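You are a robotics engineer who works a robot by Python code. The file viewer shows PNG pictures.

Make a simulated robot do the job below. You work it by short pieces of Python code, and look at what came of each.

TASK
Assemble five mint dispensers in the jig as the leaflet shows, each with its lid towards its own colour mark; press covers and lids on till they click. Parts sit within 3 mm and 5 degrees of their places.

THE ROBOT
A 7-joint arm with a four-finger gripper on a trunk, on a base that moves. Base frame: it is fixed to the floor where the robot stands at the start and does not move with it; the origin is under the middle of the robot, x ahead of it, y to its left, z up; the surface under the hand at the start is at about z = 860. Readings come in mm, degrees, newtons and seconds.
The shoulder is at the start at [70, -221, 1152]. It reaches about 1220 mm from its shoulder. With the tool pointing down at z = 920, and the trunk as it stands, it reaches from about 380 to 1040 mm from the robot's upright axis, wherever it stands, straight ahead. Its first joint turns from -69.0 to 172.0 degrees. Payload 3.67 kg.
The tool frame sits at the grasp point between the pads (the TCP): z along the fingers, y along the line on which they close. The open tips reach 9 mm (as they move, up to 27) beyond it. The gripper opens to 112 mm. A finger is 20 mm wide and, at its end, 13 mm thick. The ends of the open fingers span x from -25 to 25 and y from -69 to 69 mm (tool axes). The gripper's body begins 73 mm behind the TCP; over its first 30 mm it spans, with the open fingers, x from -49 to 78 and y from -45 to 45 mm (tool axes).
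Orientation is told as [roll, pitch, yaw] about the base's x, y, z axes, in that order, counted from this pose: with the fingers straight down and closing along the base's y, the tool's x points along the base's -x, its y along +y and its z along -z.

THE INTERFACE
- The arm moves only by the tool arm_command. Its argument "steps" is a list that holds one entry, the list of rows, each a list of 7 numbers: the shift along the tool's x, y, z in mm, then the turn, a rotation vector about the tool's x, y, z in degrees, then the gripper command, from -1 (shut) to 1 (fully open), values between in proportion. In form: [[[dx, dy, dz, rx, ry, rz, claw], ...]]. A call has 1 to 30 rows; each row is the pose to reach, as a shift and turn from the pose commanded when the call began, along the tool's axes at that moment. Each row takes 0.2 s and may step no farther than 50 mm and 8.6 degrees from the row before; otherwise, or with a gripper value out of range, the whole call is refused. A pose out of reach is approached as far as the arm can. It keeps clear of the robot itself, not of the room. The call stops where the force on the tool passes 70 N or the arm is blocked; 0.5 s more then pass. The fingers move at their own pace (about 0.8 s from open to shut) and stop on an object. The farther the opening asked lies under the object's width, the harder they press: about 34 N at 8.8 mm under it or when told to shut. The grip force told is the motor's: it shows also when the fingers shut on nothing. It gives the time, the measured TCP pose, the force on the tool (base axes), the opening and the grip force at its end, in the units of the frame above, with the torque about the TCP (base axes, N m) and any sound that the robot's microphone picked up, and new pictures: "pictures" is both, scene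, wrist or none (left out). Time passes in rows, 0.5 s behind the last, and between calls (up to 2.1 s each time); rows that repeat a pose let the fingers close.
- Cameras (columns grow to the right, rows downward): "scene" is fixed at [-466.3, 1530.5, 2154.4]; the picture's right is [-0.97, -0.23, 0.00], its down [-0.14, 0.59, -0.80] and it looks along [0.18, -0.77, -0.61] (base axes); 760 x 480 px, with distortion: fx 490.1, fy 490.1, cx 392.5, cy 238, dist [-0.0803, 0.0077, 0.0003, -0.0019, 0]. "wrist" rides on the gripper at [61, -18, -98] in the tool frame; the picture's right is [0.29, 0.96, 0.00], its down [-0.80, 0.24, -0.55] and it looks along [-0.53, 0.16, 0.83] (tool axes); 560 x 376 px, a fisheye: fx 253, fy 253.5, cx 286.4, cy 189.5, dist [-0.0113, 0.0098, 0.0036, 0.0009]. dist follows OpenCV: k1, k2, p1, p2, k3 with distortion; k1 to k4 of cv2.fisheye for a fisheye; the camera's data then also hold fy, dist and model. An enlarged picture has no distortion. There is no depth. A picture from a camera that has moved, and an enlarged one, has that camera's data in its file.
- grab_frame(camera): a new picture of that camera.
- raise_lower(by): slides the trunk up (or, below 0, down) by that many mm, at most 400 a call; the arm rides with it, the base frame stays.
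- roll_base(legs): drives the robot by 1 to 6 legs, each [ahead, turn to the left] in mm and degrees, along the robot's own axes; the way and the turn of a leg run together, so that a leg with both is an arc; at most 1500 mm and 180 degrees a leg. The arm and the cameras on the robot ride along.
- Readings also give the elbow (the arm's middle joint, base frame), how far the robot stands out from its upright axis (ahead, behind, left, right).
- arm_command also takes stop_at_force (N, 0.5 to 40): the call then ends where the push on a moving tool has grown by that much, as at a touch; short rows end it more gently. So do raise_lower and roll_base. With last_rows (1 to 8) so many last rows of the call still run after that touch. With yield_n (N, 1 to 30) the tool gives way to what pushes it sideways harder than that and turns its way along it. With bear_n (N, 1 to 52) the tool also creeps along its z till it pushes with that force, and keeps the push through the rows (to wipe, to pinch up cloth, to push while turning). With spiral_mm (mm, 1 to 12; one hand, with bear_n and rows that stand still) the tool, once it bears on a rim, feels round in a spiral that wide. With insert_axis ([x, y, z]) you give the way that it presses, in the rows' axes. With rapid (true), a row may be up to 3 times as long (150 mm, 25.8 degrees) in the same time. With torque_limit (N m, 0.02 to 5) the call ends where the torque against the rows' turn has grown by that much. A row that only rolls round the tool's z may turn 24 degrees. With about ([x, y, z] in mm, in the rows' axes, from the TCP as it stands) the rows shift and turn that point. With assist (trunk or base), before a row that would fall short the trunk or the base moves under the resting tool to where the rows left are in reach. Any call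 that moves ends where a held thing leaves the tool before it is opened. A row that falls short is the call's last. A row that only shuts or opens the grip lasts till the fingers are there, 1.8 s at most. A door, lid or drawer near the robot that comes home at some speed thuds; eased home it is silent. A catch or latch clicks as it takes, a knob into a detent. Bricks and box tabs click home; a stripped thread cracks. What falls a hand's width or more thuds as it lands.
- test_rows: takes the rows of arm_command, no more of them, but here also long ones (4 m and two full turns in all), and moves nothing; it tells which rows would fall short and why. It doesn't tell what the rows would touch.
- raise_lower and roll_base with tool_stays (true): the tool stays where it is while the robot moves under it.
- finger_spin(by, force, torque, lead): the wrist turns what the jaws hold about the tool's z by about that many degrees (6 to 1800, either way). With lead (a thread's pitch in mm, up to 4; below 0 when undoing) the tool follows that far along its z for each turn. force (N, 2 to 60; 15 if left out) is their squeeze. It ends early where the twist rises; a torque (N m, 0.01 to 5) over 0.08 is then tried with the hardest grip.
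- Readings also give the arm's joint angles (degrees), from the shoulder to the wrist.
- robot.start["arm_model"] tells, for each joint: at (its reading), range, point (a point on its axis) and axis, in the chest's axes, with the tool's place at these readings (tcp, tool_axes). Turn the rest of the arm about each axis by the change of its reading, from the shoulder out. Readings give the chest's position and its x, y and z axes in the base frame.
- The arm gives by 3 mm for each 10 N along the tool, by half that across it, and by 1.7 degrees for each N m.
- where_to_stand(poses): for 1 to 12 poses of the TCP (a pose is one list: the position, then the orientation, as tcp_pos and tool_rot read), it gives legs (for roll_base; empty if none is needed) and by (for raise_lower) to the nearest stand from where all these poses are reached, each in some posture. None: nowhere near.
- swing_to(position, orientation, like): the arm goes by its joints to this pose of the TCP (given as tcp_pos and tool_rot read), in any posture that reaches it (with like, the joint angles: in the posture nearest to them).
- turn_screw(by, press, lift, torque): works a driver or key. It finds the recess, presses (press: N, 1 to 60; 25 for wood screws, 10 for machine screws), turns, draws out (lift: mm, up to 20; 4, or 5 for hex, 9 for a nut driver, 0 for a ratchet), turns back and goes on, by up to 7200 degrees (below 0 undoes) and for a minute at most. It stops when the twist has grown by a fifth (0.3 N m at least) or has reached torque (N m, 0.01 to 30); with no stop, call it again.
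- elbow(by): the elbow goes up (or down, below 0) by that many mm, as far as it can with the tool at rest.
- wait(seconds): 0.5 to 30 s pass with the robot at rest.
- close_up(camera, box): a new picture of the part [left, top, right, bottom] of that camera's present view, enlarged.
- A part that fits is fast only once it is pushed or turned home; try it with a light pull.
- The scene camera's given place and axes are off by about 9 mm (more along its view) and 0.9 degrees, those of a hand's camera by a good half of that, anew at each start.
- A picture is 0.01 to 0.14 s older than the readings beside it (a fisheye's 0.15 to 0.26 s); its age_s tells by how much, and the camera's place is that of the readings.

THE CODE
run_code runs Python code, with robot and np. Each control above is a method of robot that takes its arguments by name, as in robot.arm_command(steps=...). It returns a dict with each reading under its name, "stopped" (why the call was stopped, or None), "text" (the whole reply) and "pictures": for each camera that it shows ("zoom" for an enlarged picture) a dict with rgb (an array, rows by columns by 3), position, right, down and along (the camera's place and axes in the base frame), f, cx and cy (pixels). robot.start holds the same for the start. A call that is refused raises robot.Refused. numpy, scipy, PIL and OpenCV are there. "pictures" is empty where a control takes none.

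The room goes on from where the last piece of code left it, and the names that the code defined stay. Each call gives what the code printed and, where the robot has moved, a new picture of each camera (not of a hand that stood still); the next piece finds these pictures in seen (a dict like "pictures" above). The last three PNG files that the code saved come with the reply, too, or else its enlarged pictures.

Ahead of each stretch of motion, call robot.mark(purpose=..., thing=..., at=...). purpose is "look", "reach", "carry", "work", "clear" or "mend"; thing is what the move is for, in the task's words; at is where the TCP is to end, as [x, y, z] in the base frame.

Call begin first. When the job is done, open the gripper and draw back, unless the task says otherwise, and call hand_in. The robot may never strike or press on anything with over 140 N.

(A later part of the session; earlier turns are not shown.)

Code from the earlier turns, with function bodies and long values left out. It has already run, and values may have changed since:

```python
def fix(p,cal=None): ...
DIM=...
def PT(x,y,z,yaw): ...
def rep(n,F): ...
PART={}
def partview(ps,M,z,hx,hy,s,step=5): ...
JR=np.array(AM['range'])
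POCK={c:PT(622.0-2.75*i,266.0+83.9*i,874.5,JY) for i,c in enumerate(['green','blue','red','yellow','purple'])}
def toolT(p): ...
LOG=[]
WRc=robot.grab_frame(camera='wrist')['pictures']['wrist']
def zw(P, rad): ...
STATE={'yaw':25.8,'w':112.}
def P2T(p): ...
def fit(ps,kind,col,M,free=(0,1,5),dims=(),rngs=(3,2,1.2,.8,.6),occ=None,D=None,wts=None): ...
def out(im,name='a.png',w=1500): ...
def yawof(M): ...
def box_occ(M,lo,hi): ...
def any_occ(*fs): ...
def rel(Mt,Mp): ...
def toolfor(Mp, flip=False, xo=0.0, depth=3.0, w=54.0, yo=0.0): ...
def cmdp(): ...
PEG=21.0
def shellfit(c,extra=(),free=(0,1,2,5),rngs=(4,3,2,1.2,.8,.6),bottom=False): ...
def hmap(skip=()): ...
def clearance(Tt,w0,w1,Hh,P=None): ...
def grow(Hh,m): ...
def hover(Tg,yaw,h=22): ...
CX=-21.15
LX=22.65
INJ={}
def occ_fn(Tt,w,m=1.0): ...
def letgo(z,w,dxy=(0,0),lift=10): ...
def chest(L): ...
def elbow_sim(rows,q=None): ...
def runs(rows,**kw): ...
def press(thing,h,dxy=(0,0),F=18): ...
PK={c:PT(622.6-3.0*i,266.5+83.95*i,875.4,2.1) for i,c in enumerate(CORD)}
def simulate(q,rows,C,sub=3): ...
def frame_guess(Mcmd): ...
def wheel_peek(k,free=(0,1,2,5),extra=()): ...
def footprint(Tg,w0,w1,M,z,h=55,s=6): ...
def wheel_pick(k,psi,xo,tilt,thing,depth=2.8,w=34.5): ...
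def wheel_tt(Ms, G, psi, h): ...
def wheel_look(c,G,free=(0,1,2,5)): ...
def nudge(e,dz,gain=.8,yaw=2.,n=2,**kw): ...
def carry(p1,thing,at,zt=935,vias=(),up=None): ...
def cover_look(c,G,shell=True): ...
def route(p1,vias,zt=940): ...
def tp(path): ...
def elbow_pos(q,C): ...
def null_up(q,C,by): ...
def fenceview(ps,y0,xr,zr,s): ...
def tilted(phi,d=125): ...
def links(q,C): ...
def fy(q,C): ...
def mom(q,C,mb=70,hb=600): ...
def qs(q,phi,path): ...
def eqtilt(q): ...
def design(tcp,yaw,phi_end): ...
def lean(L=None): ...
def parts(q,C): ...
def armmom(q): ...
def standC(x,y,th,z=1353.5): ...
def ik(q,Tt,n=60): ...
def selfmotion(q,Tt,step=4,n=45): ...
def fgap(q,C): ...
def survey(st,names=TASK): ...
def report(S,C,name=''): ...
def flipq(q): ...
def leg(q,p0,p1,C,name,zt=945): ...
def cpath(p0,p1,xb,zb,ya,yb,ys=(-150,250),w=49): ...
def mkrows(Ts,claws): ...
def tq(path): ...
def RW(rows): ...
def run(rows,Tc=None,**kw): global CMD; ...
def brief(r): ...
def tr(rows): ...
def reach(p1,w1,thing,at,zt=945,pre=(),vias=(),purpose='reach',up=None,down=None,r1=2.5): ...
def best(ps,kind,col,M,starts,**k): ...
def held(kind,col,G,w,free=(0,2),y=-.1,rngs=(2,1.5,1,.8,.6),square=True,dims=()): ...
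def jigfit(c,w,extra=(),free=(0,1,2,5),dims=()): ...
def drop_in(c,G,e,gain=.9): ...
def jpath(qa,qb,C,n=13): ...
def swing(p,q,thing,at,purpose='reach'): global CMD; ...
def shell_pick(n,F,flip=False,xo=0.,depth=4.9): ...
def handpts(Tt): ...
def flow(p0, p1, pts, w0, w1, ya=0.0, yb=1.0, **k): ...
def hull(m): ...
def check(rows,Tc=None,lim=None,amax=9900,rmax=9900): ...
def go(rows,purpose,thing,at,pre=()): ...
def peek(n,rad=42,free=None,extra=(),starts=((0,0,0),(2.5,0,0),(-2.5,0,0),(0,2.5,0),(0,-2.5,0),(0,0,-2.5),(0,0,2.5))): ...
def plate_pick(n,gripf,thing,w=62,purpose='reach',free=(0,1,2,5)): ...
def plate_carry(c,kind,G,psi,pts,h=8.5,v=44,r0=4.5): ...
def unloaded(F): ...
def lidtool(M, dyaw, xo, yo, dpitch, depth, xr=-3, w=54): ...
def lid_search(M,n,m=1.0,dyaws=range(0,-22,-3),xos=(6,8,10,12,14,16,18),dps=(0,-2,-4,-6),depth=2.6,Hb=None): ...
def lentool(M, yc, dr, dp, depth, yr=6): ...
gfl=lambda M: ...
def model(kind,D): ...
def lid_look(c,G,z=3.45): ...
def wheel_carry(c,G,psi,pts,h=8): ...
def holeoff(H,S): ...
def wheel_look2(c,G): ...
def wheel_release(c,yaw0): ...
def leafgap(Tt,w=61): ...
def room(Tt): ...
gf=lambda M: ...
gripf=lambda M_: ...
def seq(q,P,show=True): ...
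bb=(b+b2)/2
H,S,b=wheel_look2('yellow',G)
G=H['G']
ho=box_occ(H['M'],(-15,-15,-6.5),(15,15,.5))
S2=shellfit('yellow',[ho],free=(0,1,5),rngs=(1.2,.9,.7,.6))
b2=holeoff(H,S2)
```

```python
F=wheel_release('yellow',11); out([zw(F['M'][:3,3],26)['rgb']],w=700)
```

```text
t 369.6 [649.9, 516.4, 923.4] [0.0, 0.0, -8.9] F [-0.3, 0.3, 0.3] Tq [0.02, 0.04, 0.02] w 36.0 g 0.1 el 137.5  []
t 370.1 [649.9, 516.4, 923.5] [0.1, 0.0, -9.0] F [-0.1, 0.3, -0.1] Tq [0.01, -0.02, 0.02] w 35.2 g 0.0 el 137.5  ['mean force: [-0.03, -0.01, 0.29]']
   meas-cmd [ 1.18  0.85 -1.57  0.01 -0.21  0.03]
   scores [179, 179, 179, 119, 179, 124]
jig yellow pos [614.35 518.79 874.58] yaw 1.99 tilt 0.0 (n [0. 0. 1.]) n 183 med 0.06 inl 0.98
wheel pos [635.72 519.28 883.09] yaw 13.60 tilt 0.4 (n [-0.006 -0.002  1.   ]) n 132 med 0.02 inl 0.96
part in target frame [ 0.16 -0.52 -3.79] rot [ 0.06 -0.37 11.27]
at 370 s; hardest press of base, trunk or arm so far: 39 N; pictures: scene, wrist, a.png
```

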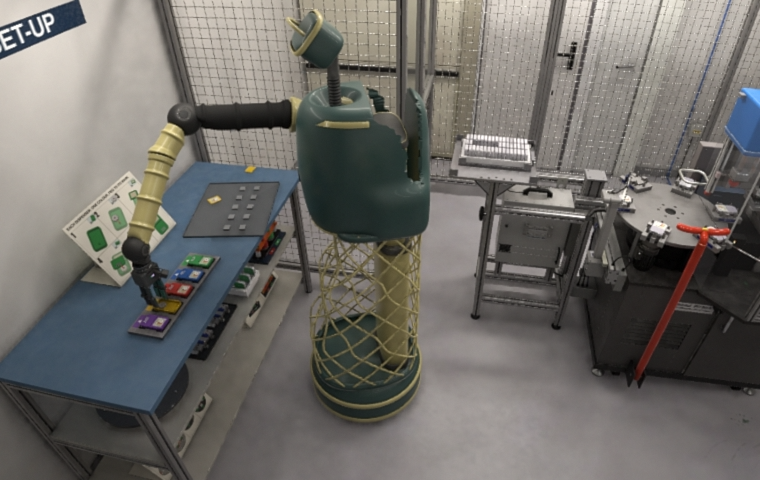

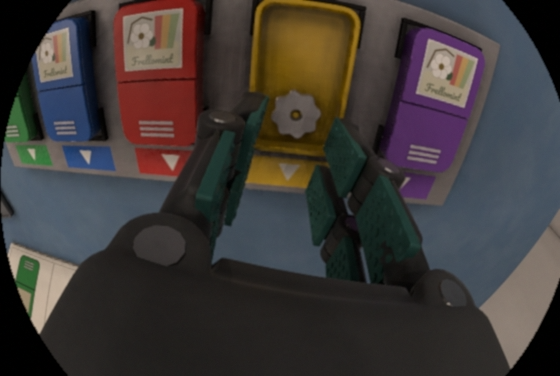

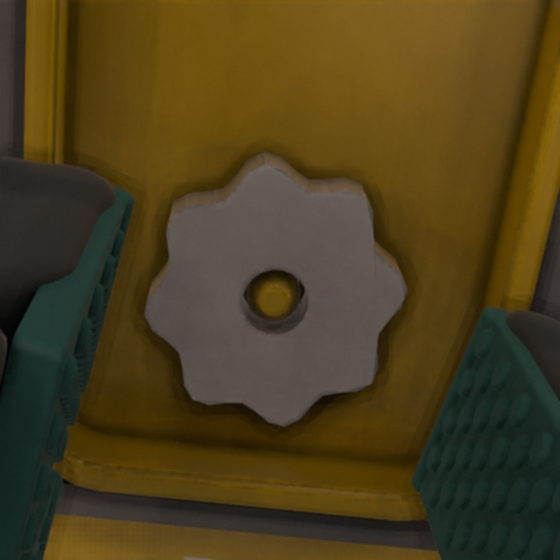

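```python
print(PART['yc'][:3,3].round(1),yawof(PART['yc']),INJ['yellow'].round(3), PK['yellow'][:3,3])
Hh=grow(hmap(['yc']),2.5); gripf=lambda M_: toolfor(M_,False,0.,3.0)
Tg=gripf(PART['yc']); print(clearance(Tg,54,63,Hh))
ph,p=hover(Tg,-36,20); print(ph.round(1)); c0=cmdp()
rows=flow(c0,ph,[c0[:3]+[2,-8,20],[715,180,955],ph[:3]+[-4,14,22]],STATE['w'],62,.1,.9,r0=2,r1=3.5); print(len(rows))
g,m=report(elbow_sim(rows+[np.r_[p,62]]),chest(LOG[-1])); t=tr(rows+[np.r_[p,62]]); print(t); print(np.array([room(P2T(x)) for x in rows+[np.r_[p,62]]]).min(0))
if 'every row' in t and g>110 and m[:,1].max()<9200:
    r=go(rows,'reach','yellow cover',p); lean()
    F=peek('yc',44,free=(0,1,2,5)); print('in tool',(np.linalg.inv(toolT(WRc))@F['M'])[:3,3].round(2))
```

```text
[ 813.2 -171.3  869. ] -35.88122539668219 [[ 1.    -0.006  0.     0.212]
 [ 0.006  1.     0.     0.141]
 [ 0.     0.     1.    12.3  ]
 [ 0.     0.     0.     1.   ]] [614.8 517.3 874.5]
(np.float64(2.8999999999999773), array([-25.3       ,  27.        ,  25.69200309]))
[ 813.2 -171.3  911.7    0.     0.   -35.9]
18
      20 gap 147 max ahead 9492 right 8589 over hull -976 end q [121.  48.   9. 103. -73. -32.  90.] least margin j2 16
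every row is in reach
[ 94.89541182 245.59216607 864.69200309]
check 19 gap 147 max ahead 9492 right 8589 over hull -976 end q [123.  49.   8. 104. -73. -34.  90.] least margin j2 16
   leaflet 95 wall 246 low 885
t 374.9 [813.6, -169.5, 910.1] [-0.2, 0.1, -35.7] F [0.7, -0.1, -0.6] Tq [-0.02, 0.02, 0.03] w 61.9 g 0.0 el -375.9  []
t 375.4 [813.7, -169.4, 910.1] [-0.2, 0.1, -35.7] F [1.8, 0.0, 0.2] Tq [-0.02, 0.0, 0.02] w 61.9 g 0.0 el -375.9  ['mean force: [-0.1, 0.03, -0.05]']
   meas-cmd [ 1.46  1.01 -1.41 -0.19 -0.13  0.26]
lean right 0.04 ahead 0.01 q [123.4, 48.7, 8.6, 104.1, -72.7, -34.3, 89.5]
   scores [155, 95, 155, 155, 157, 155, 95]
yc pos [ 811.21 -168.95  870.25] yaw -36.18 tilt 0.0 (n [0. 0. 1.]) n 175 med 0.08 inl 0.90
in tool [ 3.68 -0.79 40.02]
at 375 s; hardest press of base, trunk or arm so far: 39 N; pictures: scene, wrist, 1769_zoom.png
```

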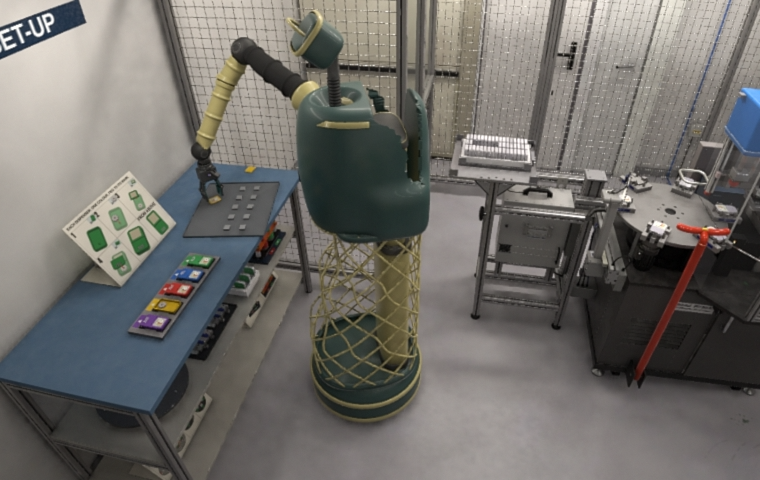

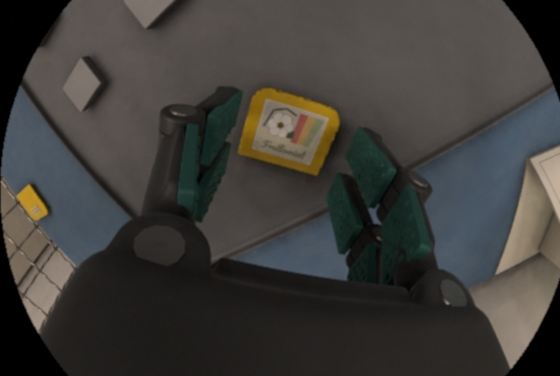

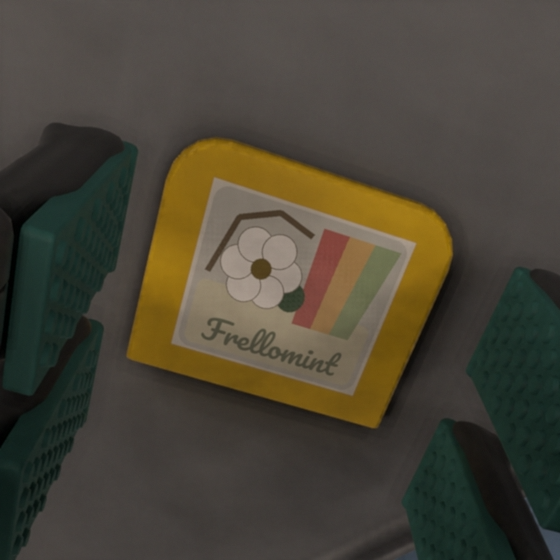

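```python
Tc=toolT(WRc); Hq=held('cover','yellow',np.linalg.inv(Tc)@F['M'],61.9,free=(0,1,2,5),square=False,rngs=(1.2,.8,.6)); PART['yc']=Tc@Hq['G']; print(PART['yc'][:3,3].round(2))
zl=zw(PART['yl'][:3,3],70); out([zl['rgb']],w=700)
H=plate_pick('yc',gripf,'yellow cover',w=62); G=H['G']
```

```text
held: pos [ 3.51 -0.73 40.43] x-axis [-0.9999 -0.0117  0.0024] normal [-0.0023 -0.0033 -1.    ] n 277 med 0.07 inl 0.99 
[ 811.38 -169.    869.84]
move [ -3.28   1.29 -17.75   0.    -0.    -0.41] 4
t 376.4 [811.0, -169.3, 893.8] [-0.2, 0.1, -36.2] F [0.3, 0.8, 0.2] Tq [-0.01, 0.01, -0.02] w 61.9 g 0.0 el -366.9  []
t 376.9 [810.9, -169.4, 893.9] [-0.2, 0.1, -36.2] F [0.5, -0.1, 0.2] Tq [0.01, 0.02, -0.01] w 61.9 g 0.0 el -366.9  ['mean force: [0.06, 0.28, 0.03]']
   meas-cmd [ 0.97 -0.58 -1.4  -0.15  0.01  0.1 ]
   scores [150, 150, 150, 68, 150, 150, 150]
yc pos [ 811.02 -170.12  868.8 ] yaw -36.22 tilt 0.0 (n [-0.  0.  1.]) n 174 med 0.05 inl 0.87
held: pos [ 0.1   0.6  23.82] x-axis [-1.     -0.0006 -0.0002] normal [ 0.0002 -0.0027 -1.    ] n 276 med 0.06 inl 0.95 
trim [ 0.23  0.49 -1.13 -0.   -0.    0.06]
t 377.8 [811.2, -169.4, 892.7] [-0.2, 0.1, -36.2] F [-1.1, 0.9, 1.5] Tq [-0.01, -0.01, 0.01] w 54.0 g 24.5 el -363.1  ['mean force: [-0.57, -0.3, 0.8]']
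t 378.3 [811.2, -169.4, 892.7] [-0.2, 0.1, -36.2] F [-0.2, -0.1, 1.2] Tq [0.01, -0.02, -0.01] w 54.0 g 25.2 el -363.1  ['mean force: [-0.18, -0.18, 0.57]']
   meas-cmd [ 0.86  0.13  0.14 -0.16 -0.01  0.07]
planned [-0.    0.   22.69] [-0.  0. -1.]
held: pos [-0.81 -0.08 23.06] x-axis [-1.      0.0013  0.0012] normal [-0.0012  0.0083 -1.    ] n 247 med 0.05 inl 0.99 
depth at pads [np.float64(2.88), np.float64(2.43), np.float64(2.85), np.float64(2.4)]
at 378 s; hardest press of base, trunk or arm so far: 39 N; pictures: scene, wrist, a.png
```

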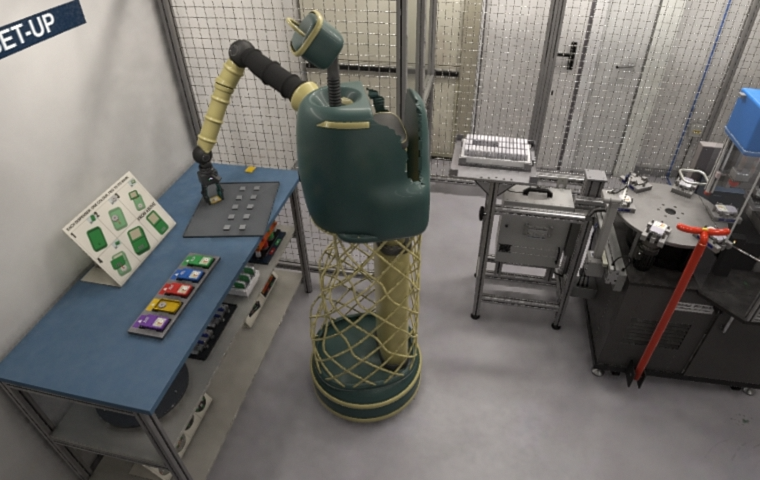

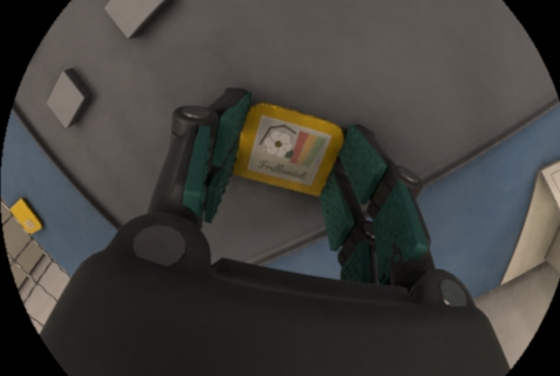

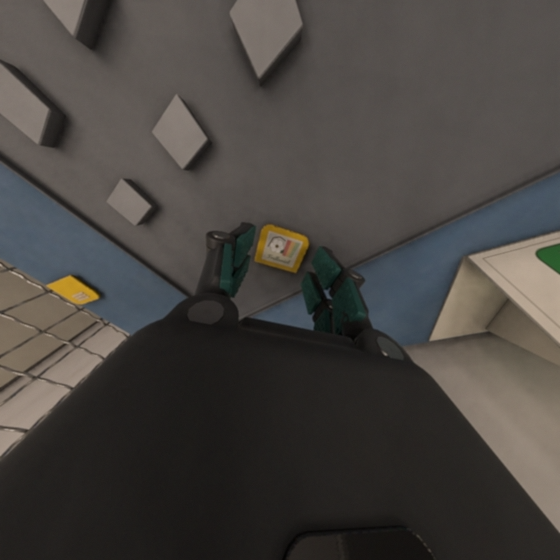

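```python
G0=G.copy(); PK['yellow']=PT(613.3,518.2,874.9,yawof(PK['yellow']))
H=plate_carry('yellow','cover',G,2,[[775,-20,935],[660,330,950]],r0=5)
G=H['G']; J,S,e=cover_look('yellow',G)
```

```text
[591.54 517.33 922.16   0.48  -0.07   2.3 ]
21 [[809.7, -167.7, 896.6], [807.2, -157.0, 903.2], [802.5, -137.1, 910.0], [795.8, -108.5, 917.0]]
check 22 gap 155 max ahead 9148 right 8522 over hull -1018 end q [103.  -8.  45.  81. -63. -47.  95.] least margin j2 15
   leaflet 89 wall 249 low 870
t 383.7 [591.0, 518.4, 922.3] [0.5, -0.2, 2.2] F [0.1, 0.3, -0.7] Tq [0.01, 0.0, 0.0] w 54.0 g 25.6 el 147.1  []
t 384.2 [591.3, 518.4, 922.1] [0.5, -0.2, 2.2] F [0.5, 0.6, 0.0] Tq [0.0, -0.03, 0.01] w 54.0 g 25.3 el 147.1  ['mean force: [-0.28, 0.1, 0.0]']
   meas-cmd [-1.37  1.82 -0.32  0.1  -0.26 -0.08]
held: pos [-0.87 -0.05 23.18] x-axis [-1.      0.002   0.0028] normal [-0.0028  0.01   -0.9999] n 246 med 0.04 inl 0.94 
   scores [121, 120, 101, 86, 88, 121]
jig yellow pos [612.36 519.06 874.78] yaw 2.01 tilt 0.0 (n [0. 0. 1.]) n 143 med 0.07 inl 0.85
shell yellow pos [612.56 518.76 887.08] yaw 2.27 tilt 0.0 (n [0. 0. 1.]) n 133 med 0.20 inl 0.66
 shell in pocket part in target frame [ 0.18 -0.3  12.3 ] rot [0.   0.   0.25]
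 via shell: part in target frame [-0.2   1.45  8.58] rot [ 0.01 -0.17  0.06]
 via jig:   part in target frame [-0.23  1.04  8.58] rot [ 0.01 -0.17 -0.02]
  pocket in cmd frame [613.73 517.24 875.1 ]
at 384 s; hardest press of base, trunk or arm so far: 39 N; pictures: scene, wrist, 1808_zoom.png, 1809_zoom.png, 1810_zoom.png
```

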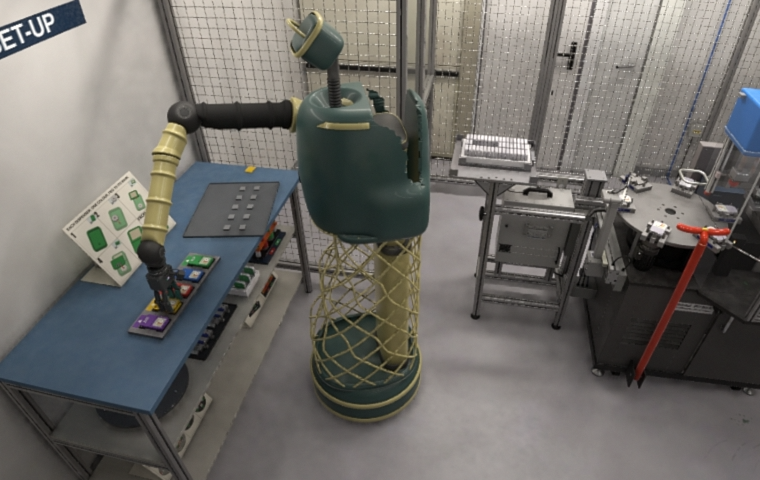

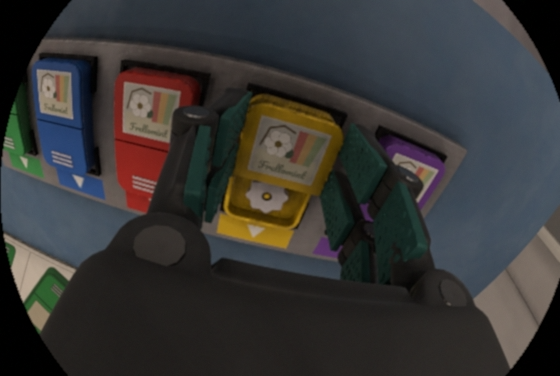

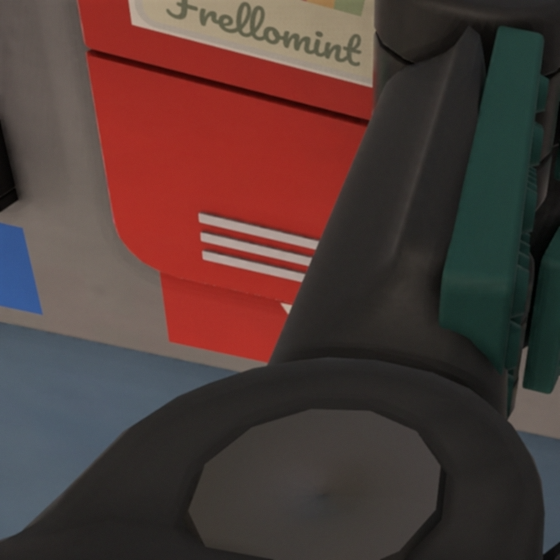

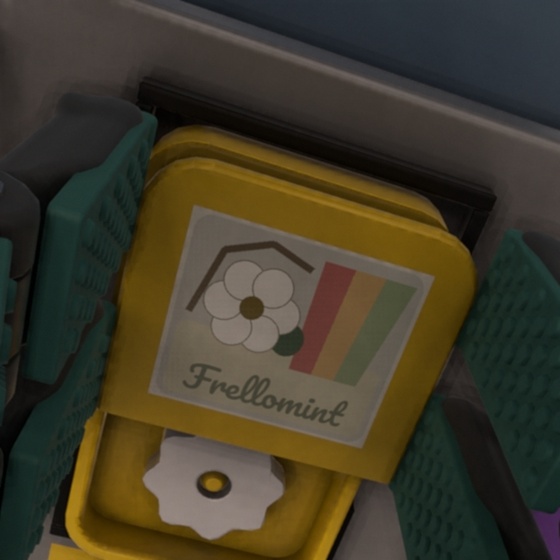

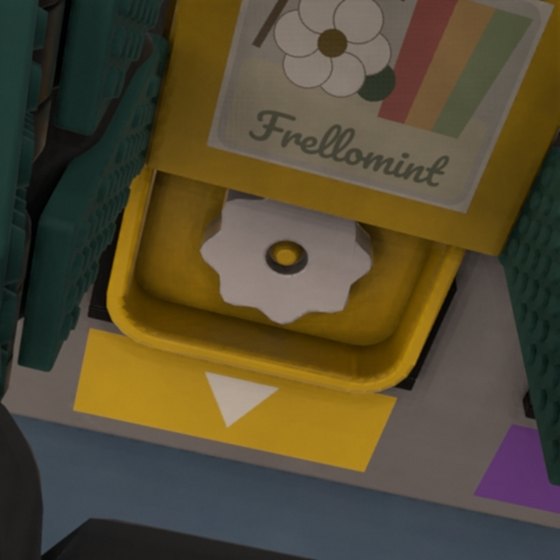

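```python
robot.mark(purpose='carry',thing='yellow cover',at=[float(v) for v in cmdp()[:3]+[.2,-1.2,-8.3]])
r=nudge(e,4.2,gain=.85); H=held('cover','yellow',G,54,free=(0,1,2,3,4,5),square=False); J,S,e=cover_look('yellow',G)
```

```text
nudge [ 0.22 -1.05 -4.2 ]
t 384.8 [593.0, 516.0, 918.0] [0.5, -0.2, 2.2] F [-0.2, -1.0, -0.3] Tq [-0.02, -0.01, 0.04] w 54.0 g 24.5 el 146.0  []
t 385.3 [592.9, 516.1, 918.2] [0.5, -0.2, 2.2] F [-0.4, 0.2, 0.3] Tq [0.02, 0.0, 0.0] w 54.0 g 24.5 el 146.0  ['mean force: [0.36, 0.13, 0.12]']
   meas-cmd [-0.1  -0.78  0.18  0.13 -0.34  0.02]
held: pos [-0.77 -0.06 22.89] x-axis [-1.      0.002   0.0037] normal [-0.0037  0.0203 -0.9998] n 246 med 0.05 inl 0.96 
   scores [118, 119, 115, 119, 118, 140]
jig yellow pos [613.62 518.11 875.55] yaw 1.83 tilt 0.0 (n [0. 0. 1.]) n 161 med 0.05 inl 0.87
shell yellow pos [613.31 517.24 887.85] yaw 3.41 tilt 0.0 (n [0. 0. 1.]) n 135 med 0.14 inl 0.79
 shell in pocket part in target frame [-0.34 -0.86 12.3 ] rot [0.   0.   1.58]
 via shell: part in target frame [ 0.48 -0.28  4.1 ] rot [ 0.03 -0.25 -0.98]
 via jig:   part in target frame [-0.07 -1.72  4.1 ] rot [ 0.03 -0.25  0.25]
  pocket in cmd frame [613.72 518.89 875.38]
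at 385 s; hardest press of base, trunk or arm so far: 39 N; pictures: scene, wrist, 1825_zoom.png, 1826_zoom.png, 1827_zoom.png
```

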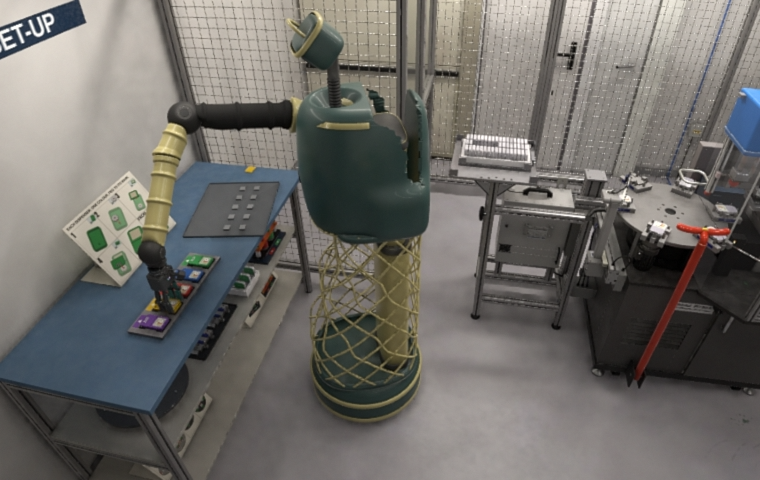

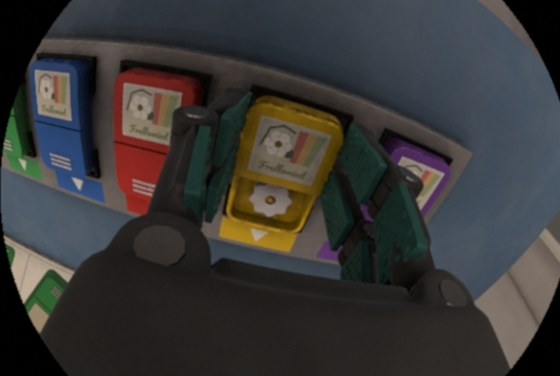

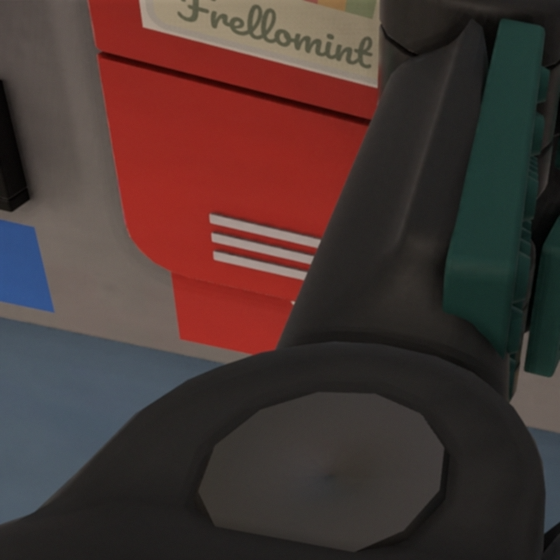

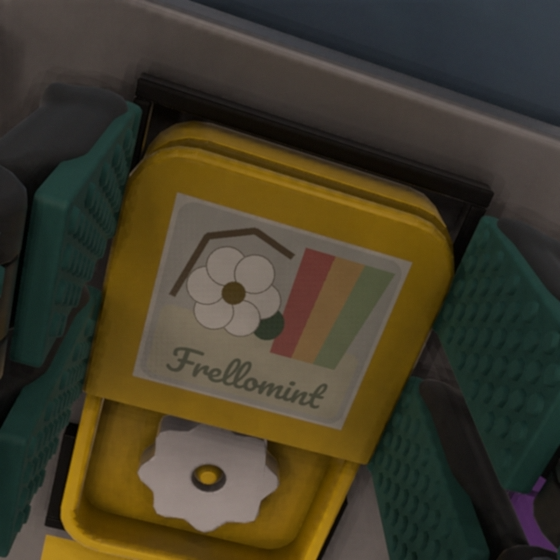

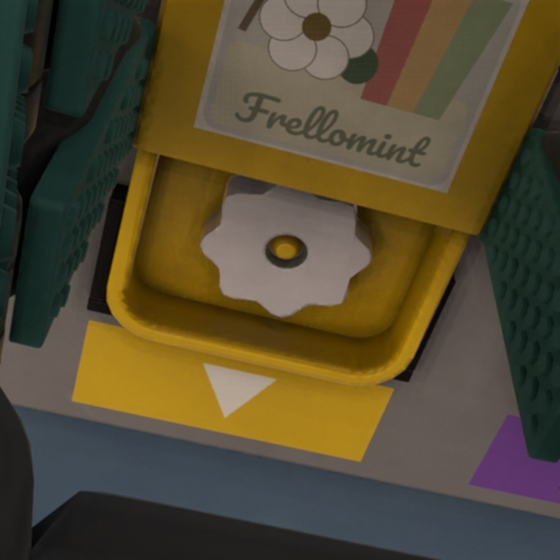

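```python
G=H['G']; Tc=toolT(WRc); Hm=Tc@G; Ms=J['M']@INJ['yellow']
p1_=fix(zw((Ms@[22,0,0,1])[:3],36)); p2_=fix(zw((Ms@[-25,0,0,1])[:3],40))
Mf=Hm@PT(-CX,0,0,0); Mf=PT(Mf[0,3],Mf[1,3],Ms[2,3],yawof(Mf))
a=partview([p1_],Mf@PT(22,0,0,0),0,26,34,14,step=2); b=partview([p2_],Mf@PT(-30,0,0,0),0,26,34,14,step=2); out([a,b],w=1900)
oc=any_occ(occ_fn(Tc,54),box_occ(Hm,(-23.5,-28,-6.5),(23.5,28,.5))); M0=Ms@PT(PEG,0,-3.8,11.3)
Fw=fit([fix(zw(M0[:3,3],22))],'wheelh','yellow',M0,free=(0,1,5),occ=oc,rngs=(2,1.5,1,.8,.6)); rep('wheel',Fw); rel(Mf@PT(PEG,0,0,0),Fw['M']); print(CX,LX,PEG,DIM['shell'],DIM['cover'])
```

```text
wheel pos [634.67 518.36 884.05] yaw 13.59 tilt 0.0 (n [0. 0. 1.]) n 93 med 0.03 inl 0.90
part in target frame [ 0.01  0.86 -3.8 ] rot [ 0.    0.   11.16]
-21.15 22.65 21.0 {'L': 87.7, 'W': 54, 'r': 10, 'H': 11.5, 't': 3.2} {'L': 45.0, 'W': 53.4, 'r': 9.7, 't': 2.8, 'lx0': -16.45, 'lx1': 16.45, 'lw': 18.9}
at 385 s; hardest press of base, trunk or arm so far: 39 N; pictures: a.png
```

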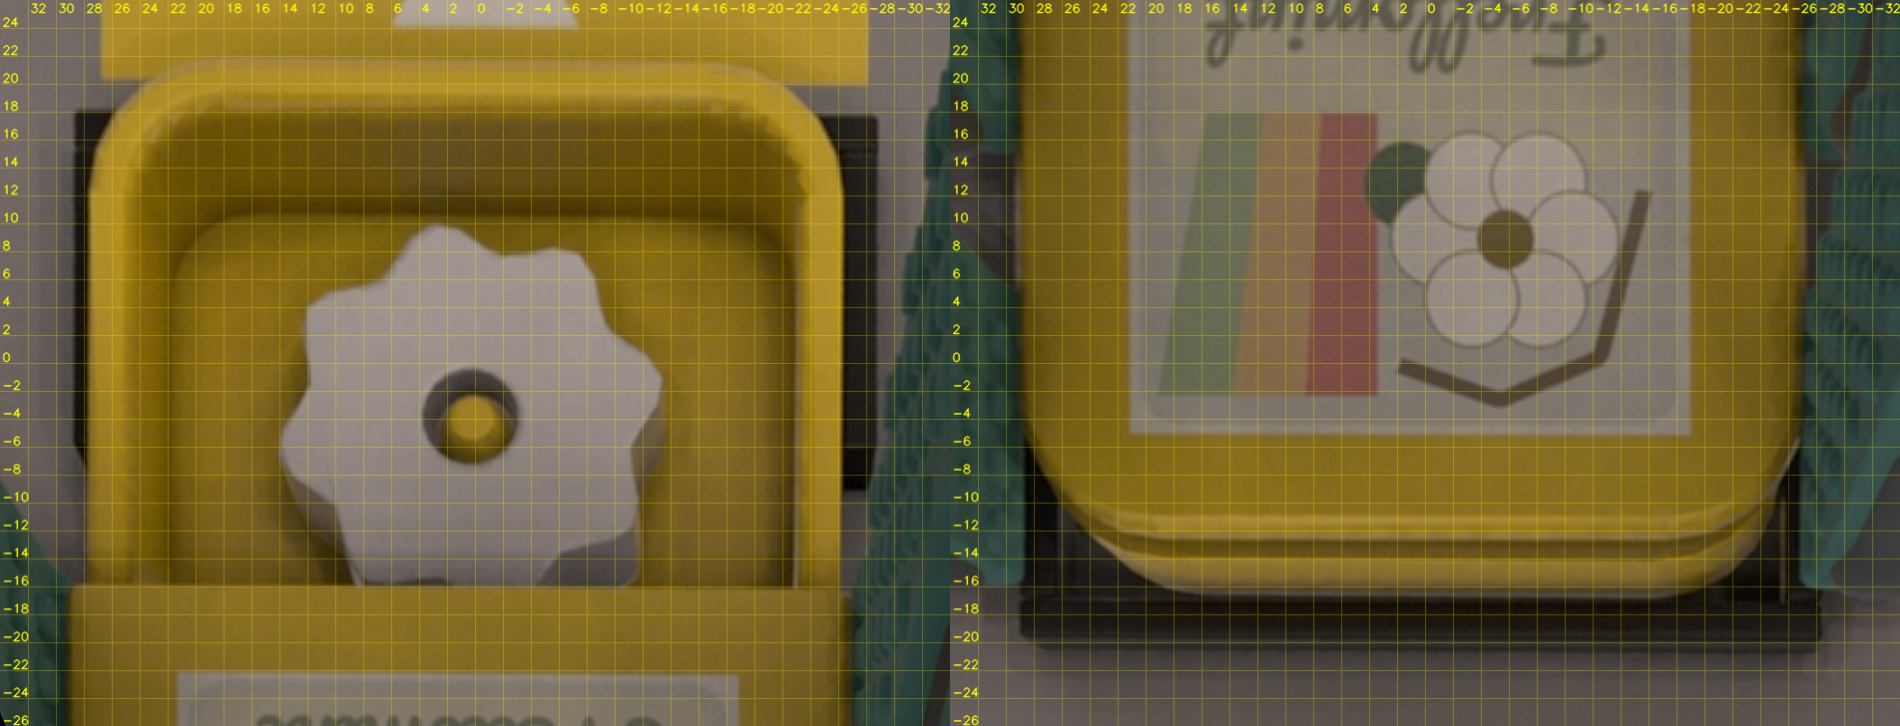

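```python
def covchk():
    global J,Hm,Ms
    Tc=toolT(WRc); Hm=Tc@G; ho=box_occ(Hm,(-23.5,-28,-6.5),(23.5,28,.5)); POCK['yellow']=frame_guess(PK['yellow']); J=jigfit('yellow',54,[ho]); Ms=J['M']@INJ['yellow']
    print('via jig',end=' '); e=rel(Ms@PT(CX,0,3,0),Hm)
    Mf=Hm@PT(-CX,0,0,0); Mf=PT(Mf[0,3],Mf[1,3],Ms[2,3],yawof(Mf)); oc=any_occ(occ_fn(Tc,54),ho); M0=Ms@PT(PEG,0,-3.8,11.3)
    Fw=fit([fix(zw(M0[:3,3],22))],'wheelh','yellow',M0,free=(0,1,5),occ=oc,rngs=(2,1.5,1,.8,.6)); print('wheel in cover frame',end=' '); rel(Mf@PT(PEG,0,0,0),Fw['M'])
    p1_=fix(zw((Ms@[22,0,0,1])[:3],36)); p2_=fix(zw((Ms@[-25,0,0,1])[:3],40))
    out([partview([p1_],Mf@PT(22,0,0,0),0,26,34,12,step=2),partview([p2_],Mf@PT(-30,0,0,0),0,26,34,12,step=2)],w=1700)
p_=cmdp(); p_[1]+=.85; p_[0]-=.05; p_[5]-=.25
r=runs([np.r_[p_,STATE['w']]]); covchk()
```

```text
t 385.8 [592.5, 517.6, 917.4] [0.5, -0.2, 2.2] F [-0.1, -0.4, -0.9] Tq [0.03, 0.0, 0.0] w 54.0 g 24.9 el 146.9  []
t 386.3 [592.4, 517.6, 917.3] [0.5, -0.2, 2.2] F [0.3, 0.7, -1.1] Tq [0.0, -0.02, -0.04] w 54.0 g 24.6 el 146.9  ['mean force: [0.07, -0.16, 0.05]']
   meas-cmd [ 1.4   0.49  0.41  0.09 -0.28  0.16]
   scores [129, 129, 108, 128, 127, 127]
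jig yellow pos [614.64 518.98 875.82] yaw 1.96 tilt 0.0 (n [0. 0. 1.]) n 136 med 0.04 inl 0.95
via jig part in target frame [ 0.29 -0.46  4.36] rot [-0.6  -0.14  0.03]
wheel in cover frame part in target frame [ 0.15 -0.18 -3.8 ] rot [ 0.    0.   11.15]
at 386 s; hardest press of base, trunk or arm so far: 39 N; pictures: scene, wrist, a.png
```

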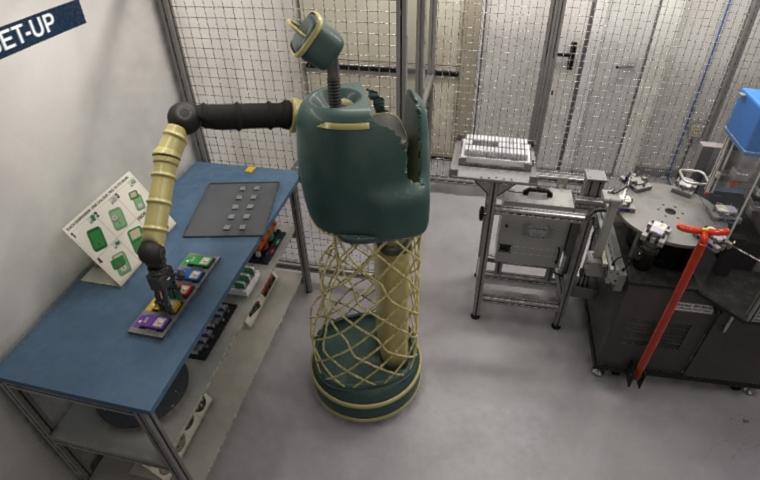

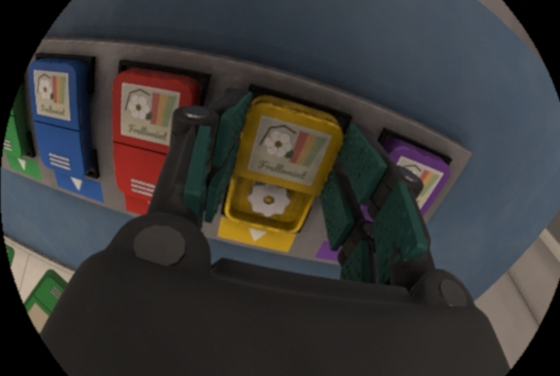

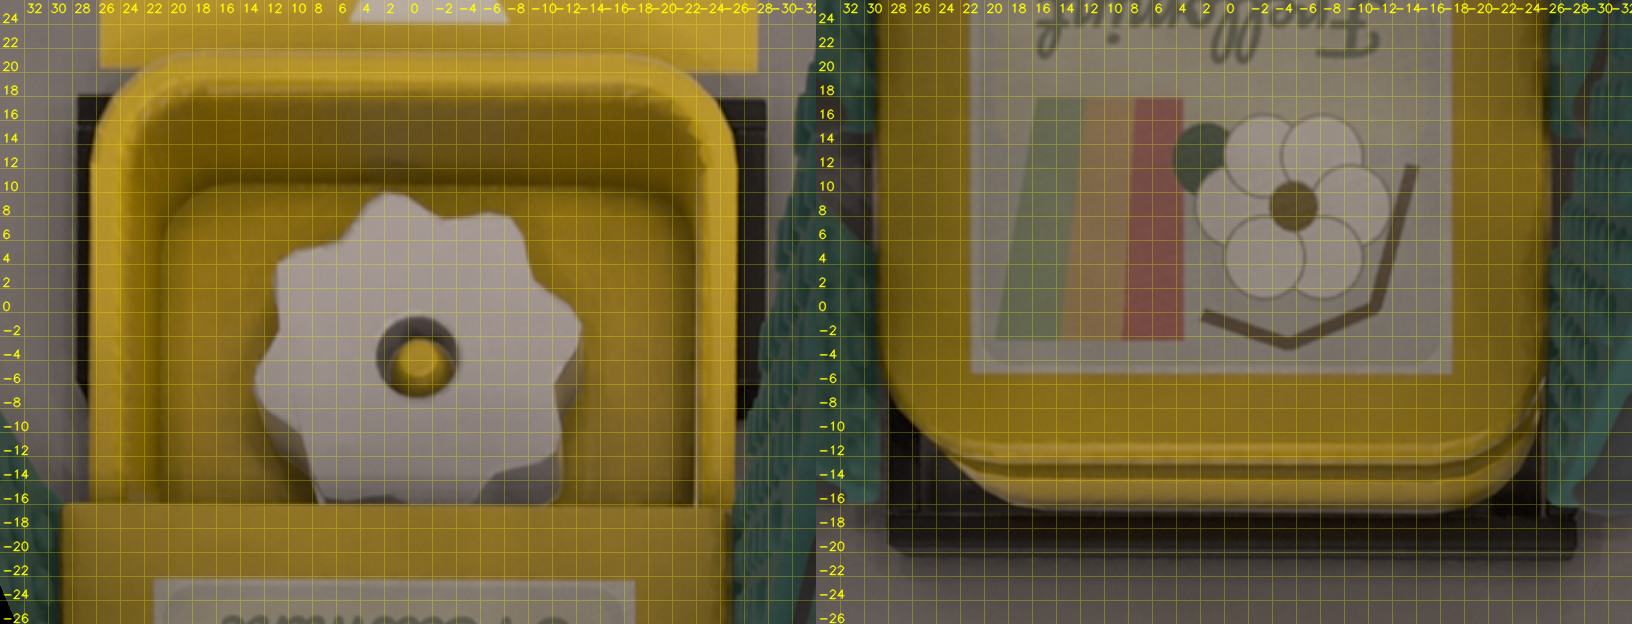

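```python
r=press('yellow cover',3.9,(-0.1,0.1),F=19); Fz=r['force'][2]
```

```text
t 388.0 [592.7, 515.7, 913.9] [0.1, -0.3, 2.3] F [-1.1, 0.6, 15.3] Tq [-0.32, 0.01, -0.02] w 54.0 g 24.8 el 151.6  ['heard: snap']
at 388 s; hardest press of base, trunk or arm so far: 39 N; pictures: scene, wrist
```

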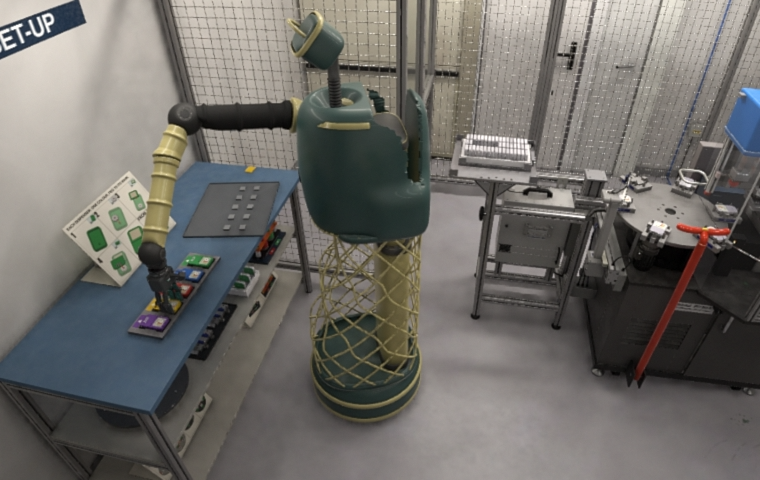

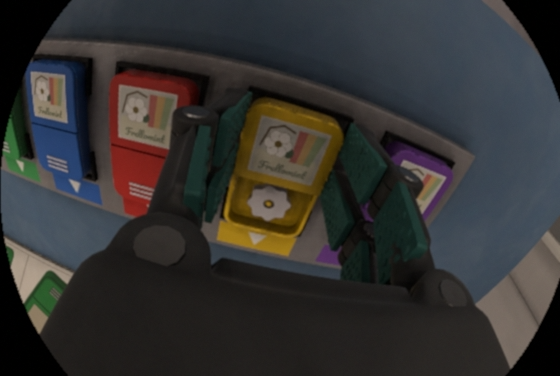

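```python
with unloaded(.42*Fz):
    H=held('cover','yellow',G,54,free=(0,1,2,3,4,5),square=False); G=H['G']; covchk()
print(PART['yl'].round(3))
C_=chest(LOG[-1]); Ci=np.linalg.inv(C_)
Tg=toolfor(PART['yl'],False,4.8,3.0); ph,p=hover(Tg,0,25); print(p.round(1))
q0=ik([125,60,0,100,-60,-20,60],Ci@P2T(p)); print(q0)
for q in selfmotion(q0,Ci@P2T(p),step=10,n=25):
    mar=np.minimum(q-JR[:,0],JR[:,1]-q); print(q.round().astype(int),parts(q,C_).round(),armmom(q).round(),'hull %.0f'%hull(armmom(q)),'j%d %.0f'%(mar.argmin()+1,mar.min()))
```

```text
held: pos [-0.75 -0.07 22.83] x-axis [-1.      0.0021  0.0033] normal [-0.0033  0.0219 -0.9998] n 246 med 0.05 inl 0.94 
   scores [119, 119, 108, 97, 109, 119]
jig yellow pos [614.19 517.44 874.58] yaw 1.99 tilt 0.0 (n [0. 0. 1.]) n 119 med 0.04 inl 1.00
via jig part in target frame [ 0.07 -0.31  0.47] rot [-1.09 -0.21 -0.04]
wheel in cover frame part in target frame [ 0.33 -0.1  -3.8 ] rot [ 0.    0.   11.15]
[[   1.      -0.003    0.     775.371]
 [   0.003    1.       0.    -476.487]
 [   0.       0.       1.     866.   ]
 [   0.       0.       0.       1.   ]]
[ 780.2 -476.5  888.7    0.     0.     0.1]
[150.5005463   71.19094275 -21.37394756  95.40452021 -70.5389822  -38.60602513  21.24396571]
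[ 84   8 -67  95  99 -68 -83] [ -44.  -38.  -81. -181.] [7777. 7918.] hull -961 j2 31
[ 89  11 -62  95  94 -63 -84] [ -61.  -57.  -98. -194.] [7772. 8071.] hull -925 j2 34
[ 93  13 -58  95  89 -57 -84] [ -83.  -81. -119. -210.] [7729. 8247.] hull -921 j2 36
[ 98  16 -54  95  85 -52 -83] [-109. -108. -144. -228.] [7649. 8439.] hull -868 j2 39
[102  19 -50  95  79 -46 -82] [-137. -139. -172. -249.] [7538. 8643.] hull -760 j2 42
[106  22 -47  95  74 -41 -81] [-167. -171. -201. -271.] [7400. 8850.] hull -664 j2 45
[110  26 -44  95  67 -36 -78] [-197. -203. -230. -292.] [7247. 9051.] hull -581 j4 49
[113  29 -41  95  61 -32 -74] [-226. -233. -257. -313.] [7087. 9238.] hull -513 j4 49
[115  32 -39  95  54 -29 -70] [-253. -262. -283. -332.] [6930. 9407.] hull -459 j4 49
[118  34 -37  95  47 -26 -65] [-276. -287. -306. -350.] [6783. 9556.] hull -417 j4 49
[120  36 -35  95  39 -24 -60] [-297. -309. -326. -365.] [6646. 9686.] hull -384 j4 49
[122  39 -34  95  32 -23 -54] [-316. -329. -344. -379.] [6520. 9800.] hull -359 j1 48
[123  40 -33  95  24 -21 -49] [-333. -348. -361. -391.] [6402. 9902.] hull -339 j1 47
[125  42 -32  95  17 -21 -43] [-349. -364. -376. -402.] [6291. 9995.] hull -323 j1 45
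[126  44 -31  95   9 -20 -37] [-364. -380. -390. -413.] [ 6183. 10081.] hull -310 j1 44
[128  46 -30  95   2 -20 -30] [-378. -396. -404. -424.] [ 6077. 10164.] hull -300 j1 42
[129  47 -29  95  -6 -20 -24] [-392. -411. -418. -434.] [ 5970. 10244.] hull -292 j1 41
[131  49 -28  95 -13 -20 -18] [-406. -426. -431. -444.] [ 5860. 10324.] hull -287 j1 39
[132  51 -27  95 -21 -21 -12] [-421. -441. -445. -455.] [ 5744. 10405.] hull -283 j1 38
[134  53 -26  95 -28 -22  -6] [-436. -458. -460. -466.] [ 5619. 10489.] hull -282 j1 36
[135  55 -25  95 -36 -23   0] [-453. -475. -476. -478.] [ 5481. 10578.] hull -284 j1 35
[137  58 -24  95 -43 -25   5] [-470. -494. -493. -491.] [ 5328. 10672.] hull -290 j1 33
[140  60 -23  95 -51 -28  10] [-490. -515. -512. -505.] [ 5155. 10771.] hull -303 j1 30
[143  64 -22  95 -58 -31  15] [-510. -537. -532. -520.] [ 4961. 10875.] hull -323 j1 27
[146  67 -21  95 -64 -34  18] [-532. -560. -552. -535.] [ 4749. 10978.] hull -354 j1 24
[151  71 -21  95 -71 -39  21] [-553. -582. -573. -550.] [ 4527. 11073.] hull -397 j1 19
[156  75 -22  95 -76 -43  23] [-571. -602. -591. -564.] [ 4316. 11151.] hull -448 j1 14
[162  78 -25  95 -80 -47  24] [-585. -617. -604. -574.] [ 4141. 11204.] hull -501 j1 8
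[170  81 -29  95 -83 -50  25] [-595. -627. -613. -581.] [ 4014. 11235.] hull -545 j1 0
at 388 s; hardest press of base, trunk or arm so far: 39 N; pictures: a.png
```

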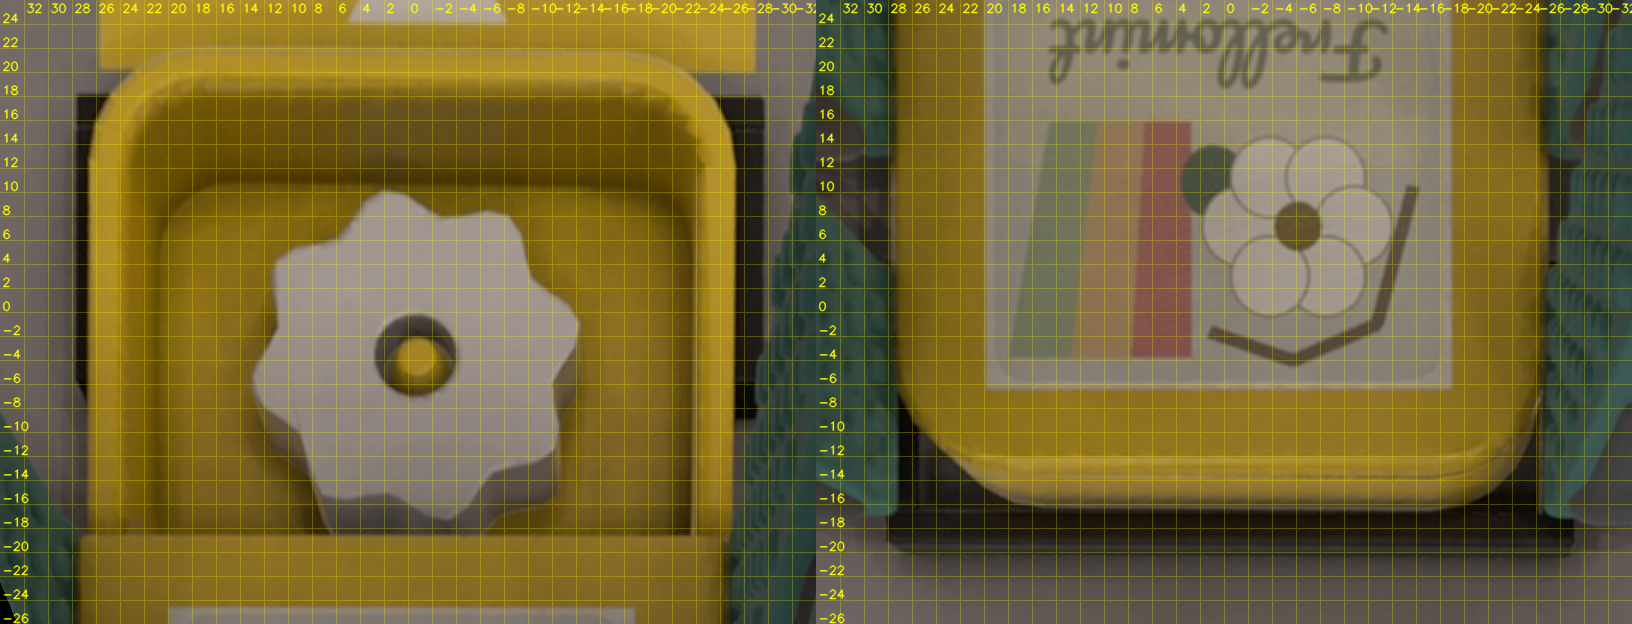

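```python
SMy=selfmotion(q0,Ci@P2T(p),step=10,n=25)[:14]
pl_=np.r_[640.5,518.5,921,0,0,2]
def stats(S):
    mm=np.array([armmom(x) for x in S[:,:7]]); mar=np.minimum(S[:,:7]-JR[:,0],JR[:,1]-S[:,:7]).min(0)
    return 'g%.0f a%.0f r%.0f h%.0f j%d:%.0f'%(min(fgap(x,C_) for x in S[:,:7]),mm[:,0].max(),mm[:,1].max(),max(hull(x) for x in mm),mar.argmin()+1,mar.min())
back=flow(p,pl_,[p[:3]+[0,0,12],[765,-330,930],[700,100,955],pl_[:3]+[0,-10,16]],0,0,r0=5,r1=3,v=44); print(len(back))
for q in SMy:
    S=simulate(q,[np.r_[p,0]]+back,C_); print(q.round().astype(int),stats(S),S[-1,:7].round().astype(int),'min|q6| %.0f'%np.abs(S[:,5]).min(), 'maxstep',np.abs(np.diff(S[:,:7],axis=0)).max(0).round())
pre=letgo(cmdp()[2]+.42*Fz,61,lift=12); c0=pre[-1][:6]
fw=flow(c0,ph,[c0[:3]+[2,-8,20],[700,100,955],ph[:3]+[-4,14,22]],63,62,r1=5); S=elbow_sim(pre+fw); print('direct',stats(S),S[-1,:7].round())
for k in range(8,len(S),2): print(k,np.array((pre+fw)[k-1][:3]).round(),S[k,:7].round(),armmom(S[k,:7]).round(),round(fgap(S[k,:7],C_)))
```

```text
28
[ 84   8 -67  95  99 -68 -83] g340 a8989 r7918 h-955 j2:0 [112 -23  20  75 -18 -37  65] min|q6| 22 maxstep [ 7.  4.  9.  5. 11.  8. 13.]
[ 89  11 -62  95  94 -63 -84] g327 a8989 r8071 h-920 j2:0 [112 -23  20  75 -18 -37  65] min|q6| 22 maxstep [ 6.  4.  8.  5. 11.  7. 13.]
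[ 93  13 -58  95  89 -57 -84] g311 a8989 r8247 h-916 j2:0 [112 -23  20  75 -18 -37  65] min|q6| 22 maxstep [ 4.  4.  7.  5. 11.  6. 13.]
[ 98  16 -54  95  85 -52 -83] g293 a8989 r8439 h-868 j2:0 [112 -23  20  75 -18 -37  65] min|q6| 22 maxstep [ 4.  4.  6.  5. 11.  5. 13.]
[102  19 -50  95  79 -46 -82] g272 a8989 r8643 h-760 j2:0 [112 -23  20  75 -18 -37  65] min|q6| 22 maxstep [ 3.  4.  6.  5. 11.  4. 13.]
[106  22 -47  95  74 -41 -81] g250 a8989 r8850 h-664 j2:0 [112 -23  20  75 -18 -37  65] min|q6| 22 maxstep [ 3.  4.  5.  5. 11.  3. 13.]
[110  26 -44  95  67 -36 -78] g229 a8989 r9051 h-581 j2:0 [112 -23  20  75 -18 -37  65] min|q6| 22 maxstep [ 3.  4.  5.  5. 11.  3. 13.]
[113  29 -41  95  61 -32 -74] g208 a8989 r9239 h-513 j2:0 [112 -23  20  75 -18 -37  65] min|q6| 22 maxstep [ 3.  5.  5.  5. 11.  3. 13.]
[115  32 -39  95  54 -29 -70] g189 a8989 r9407 h-459 j2:0 [112 -23  20  75 -18 -37  65] min|q6| 18 maxstep [ 3.  5.  4.  5. 11.  3. 13.]
[118  34 -37  95  47 -26 -65] g171 a8989 r9556 h-417 j2:0 [112 -23  20  75 -18 -37  65] min|q6| 15 maxstep [ 3.  5.  4.  5. 11.  3. 13.]
[120  36 -35  95  39 -24 -60] g156 a8989 r9686 h-384 j2:0 [112 -23  20  75 -18 -37  65] min|q6| 13 maxstep [ 3.  5.  4.  5. 11.  3. 13.]
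[122  39 -34  95  32 -23 -54] g142 a8989 r9800 h-359 j2:0 [112 -23  20  75 -18 -37  65] min|q6| 12 maxstep [ 3.  5.  4.  5. 11.  3. 13.]
[123  40 -33  95  24 -21 -49] g130 a8989 r9902 h-339 j2:0 [112 -23  20  75 -18 -37  65] min|q6| 11 maxstep [ 3.  5.  4.  5. 11.  3. 13.]
[125  42 -32  95  17 -21 -43] g119 a8989 r9995 h-323 j2:0 [112 -23  20  75 -18 -37  65] min|q6| 10 maxstep [ 3.  4.  4.  5. 11.  3. 13.]
direct g-58 a9152 r11079 h-466 j1:12 [157.  71. -25.  97. -71. -41.  22.]
8 [642. 325. 950.] [113.   8.  37. 103. -70. -39.  96.] [8834. 2715.] 524
10 [664. 234. 952.] [116.  15.  32. 109. -74. -36.  94.] [8585. 3812.] 455
12 [684. 143. 952.] [119.  23.  26. 114. -78. -34.  91.] [8245. 4914.] 381
14 [702.  51. 951.] [122.  31.  20. 117. -81. -33.  86.] [7805. 6016.] 303
16 [717. -41. 949.] [126.  39.  13. 118. -83. -33.  79.] [7259. 7100.] 222
18 [ 731. -133.  947.] [131.  48.   6. 118. -83. -34.  69.] [6615. 8130.] 144
20 [ 744. -226.  944.] [138.  56.  -2. 115. -82. -36.  57.] [5909. 9071.] 73
22 [ 757. -318.  939.] [146.  63. -12. 110. -79. -38.  44.] [5232. 9892.] 14
24 [ 769. -406.  931.] [154.  67. -21. 104. -75. -40.  32.] [ 4709. 10561.] -30
26 [ 777. -460.  922.] [157.  70. -25.  99. -72. -41.  24.] [ 4455. 10954.] -51
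28 [ 780. -476.  914.] [157.  71. -25.  97. -71. -41.  22.] [ 4393. 11079.] -58
at 388 s; hardest press of base, trunk or arm so far: 39 N; pictures: none, as the robot has not moved
```

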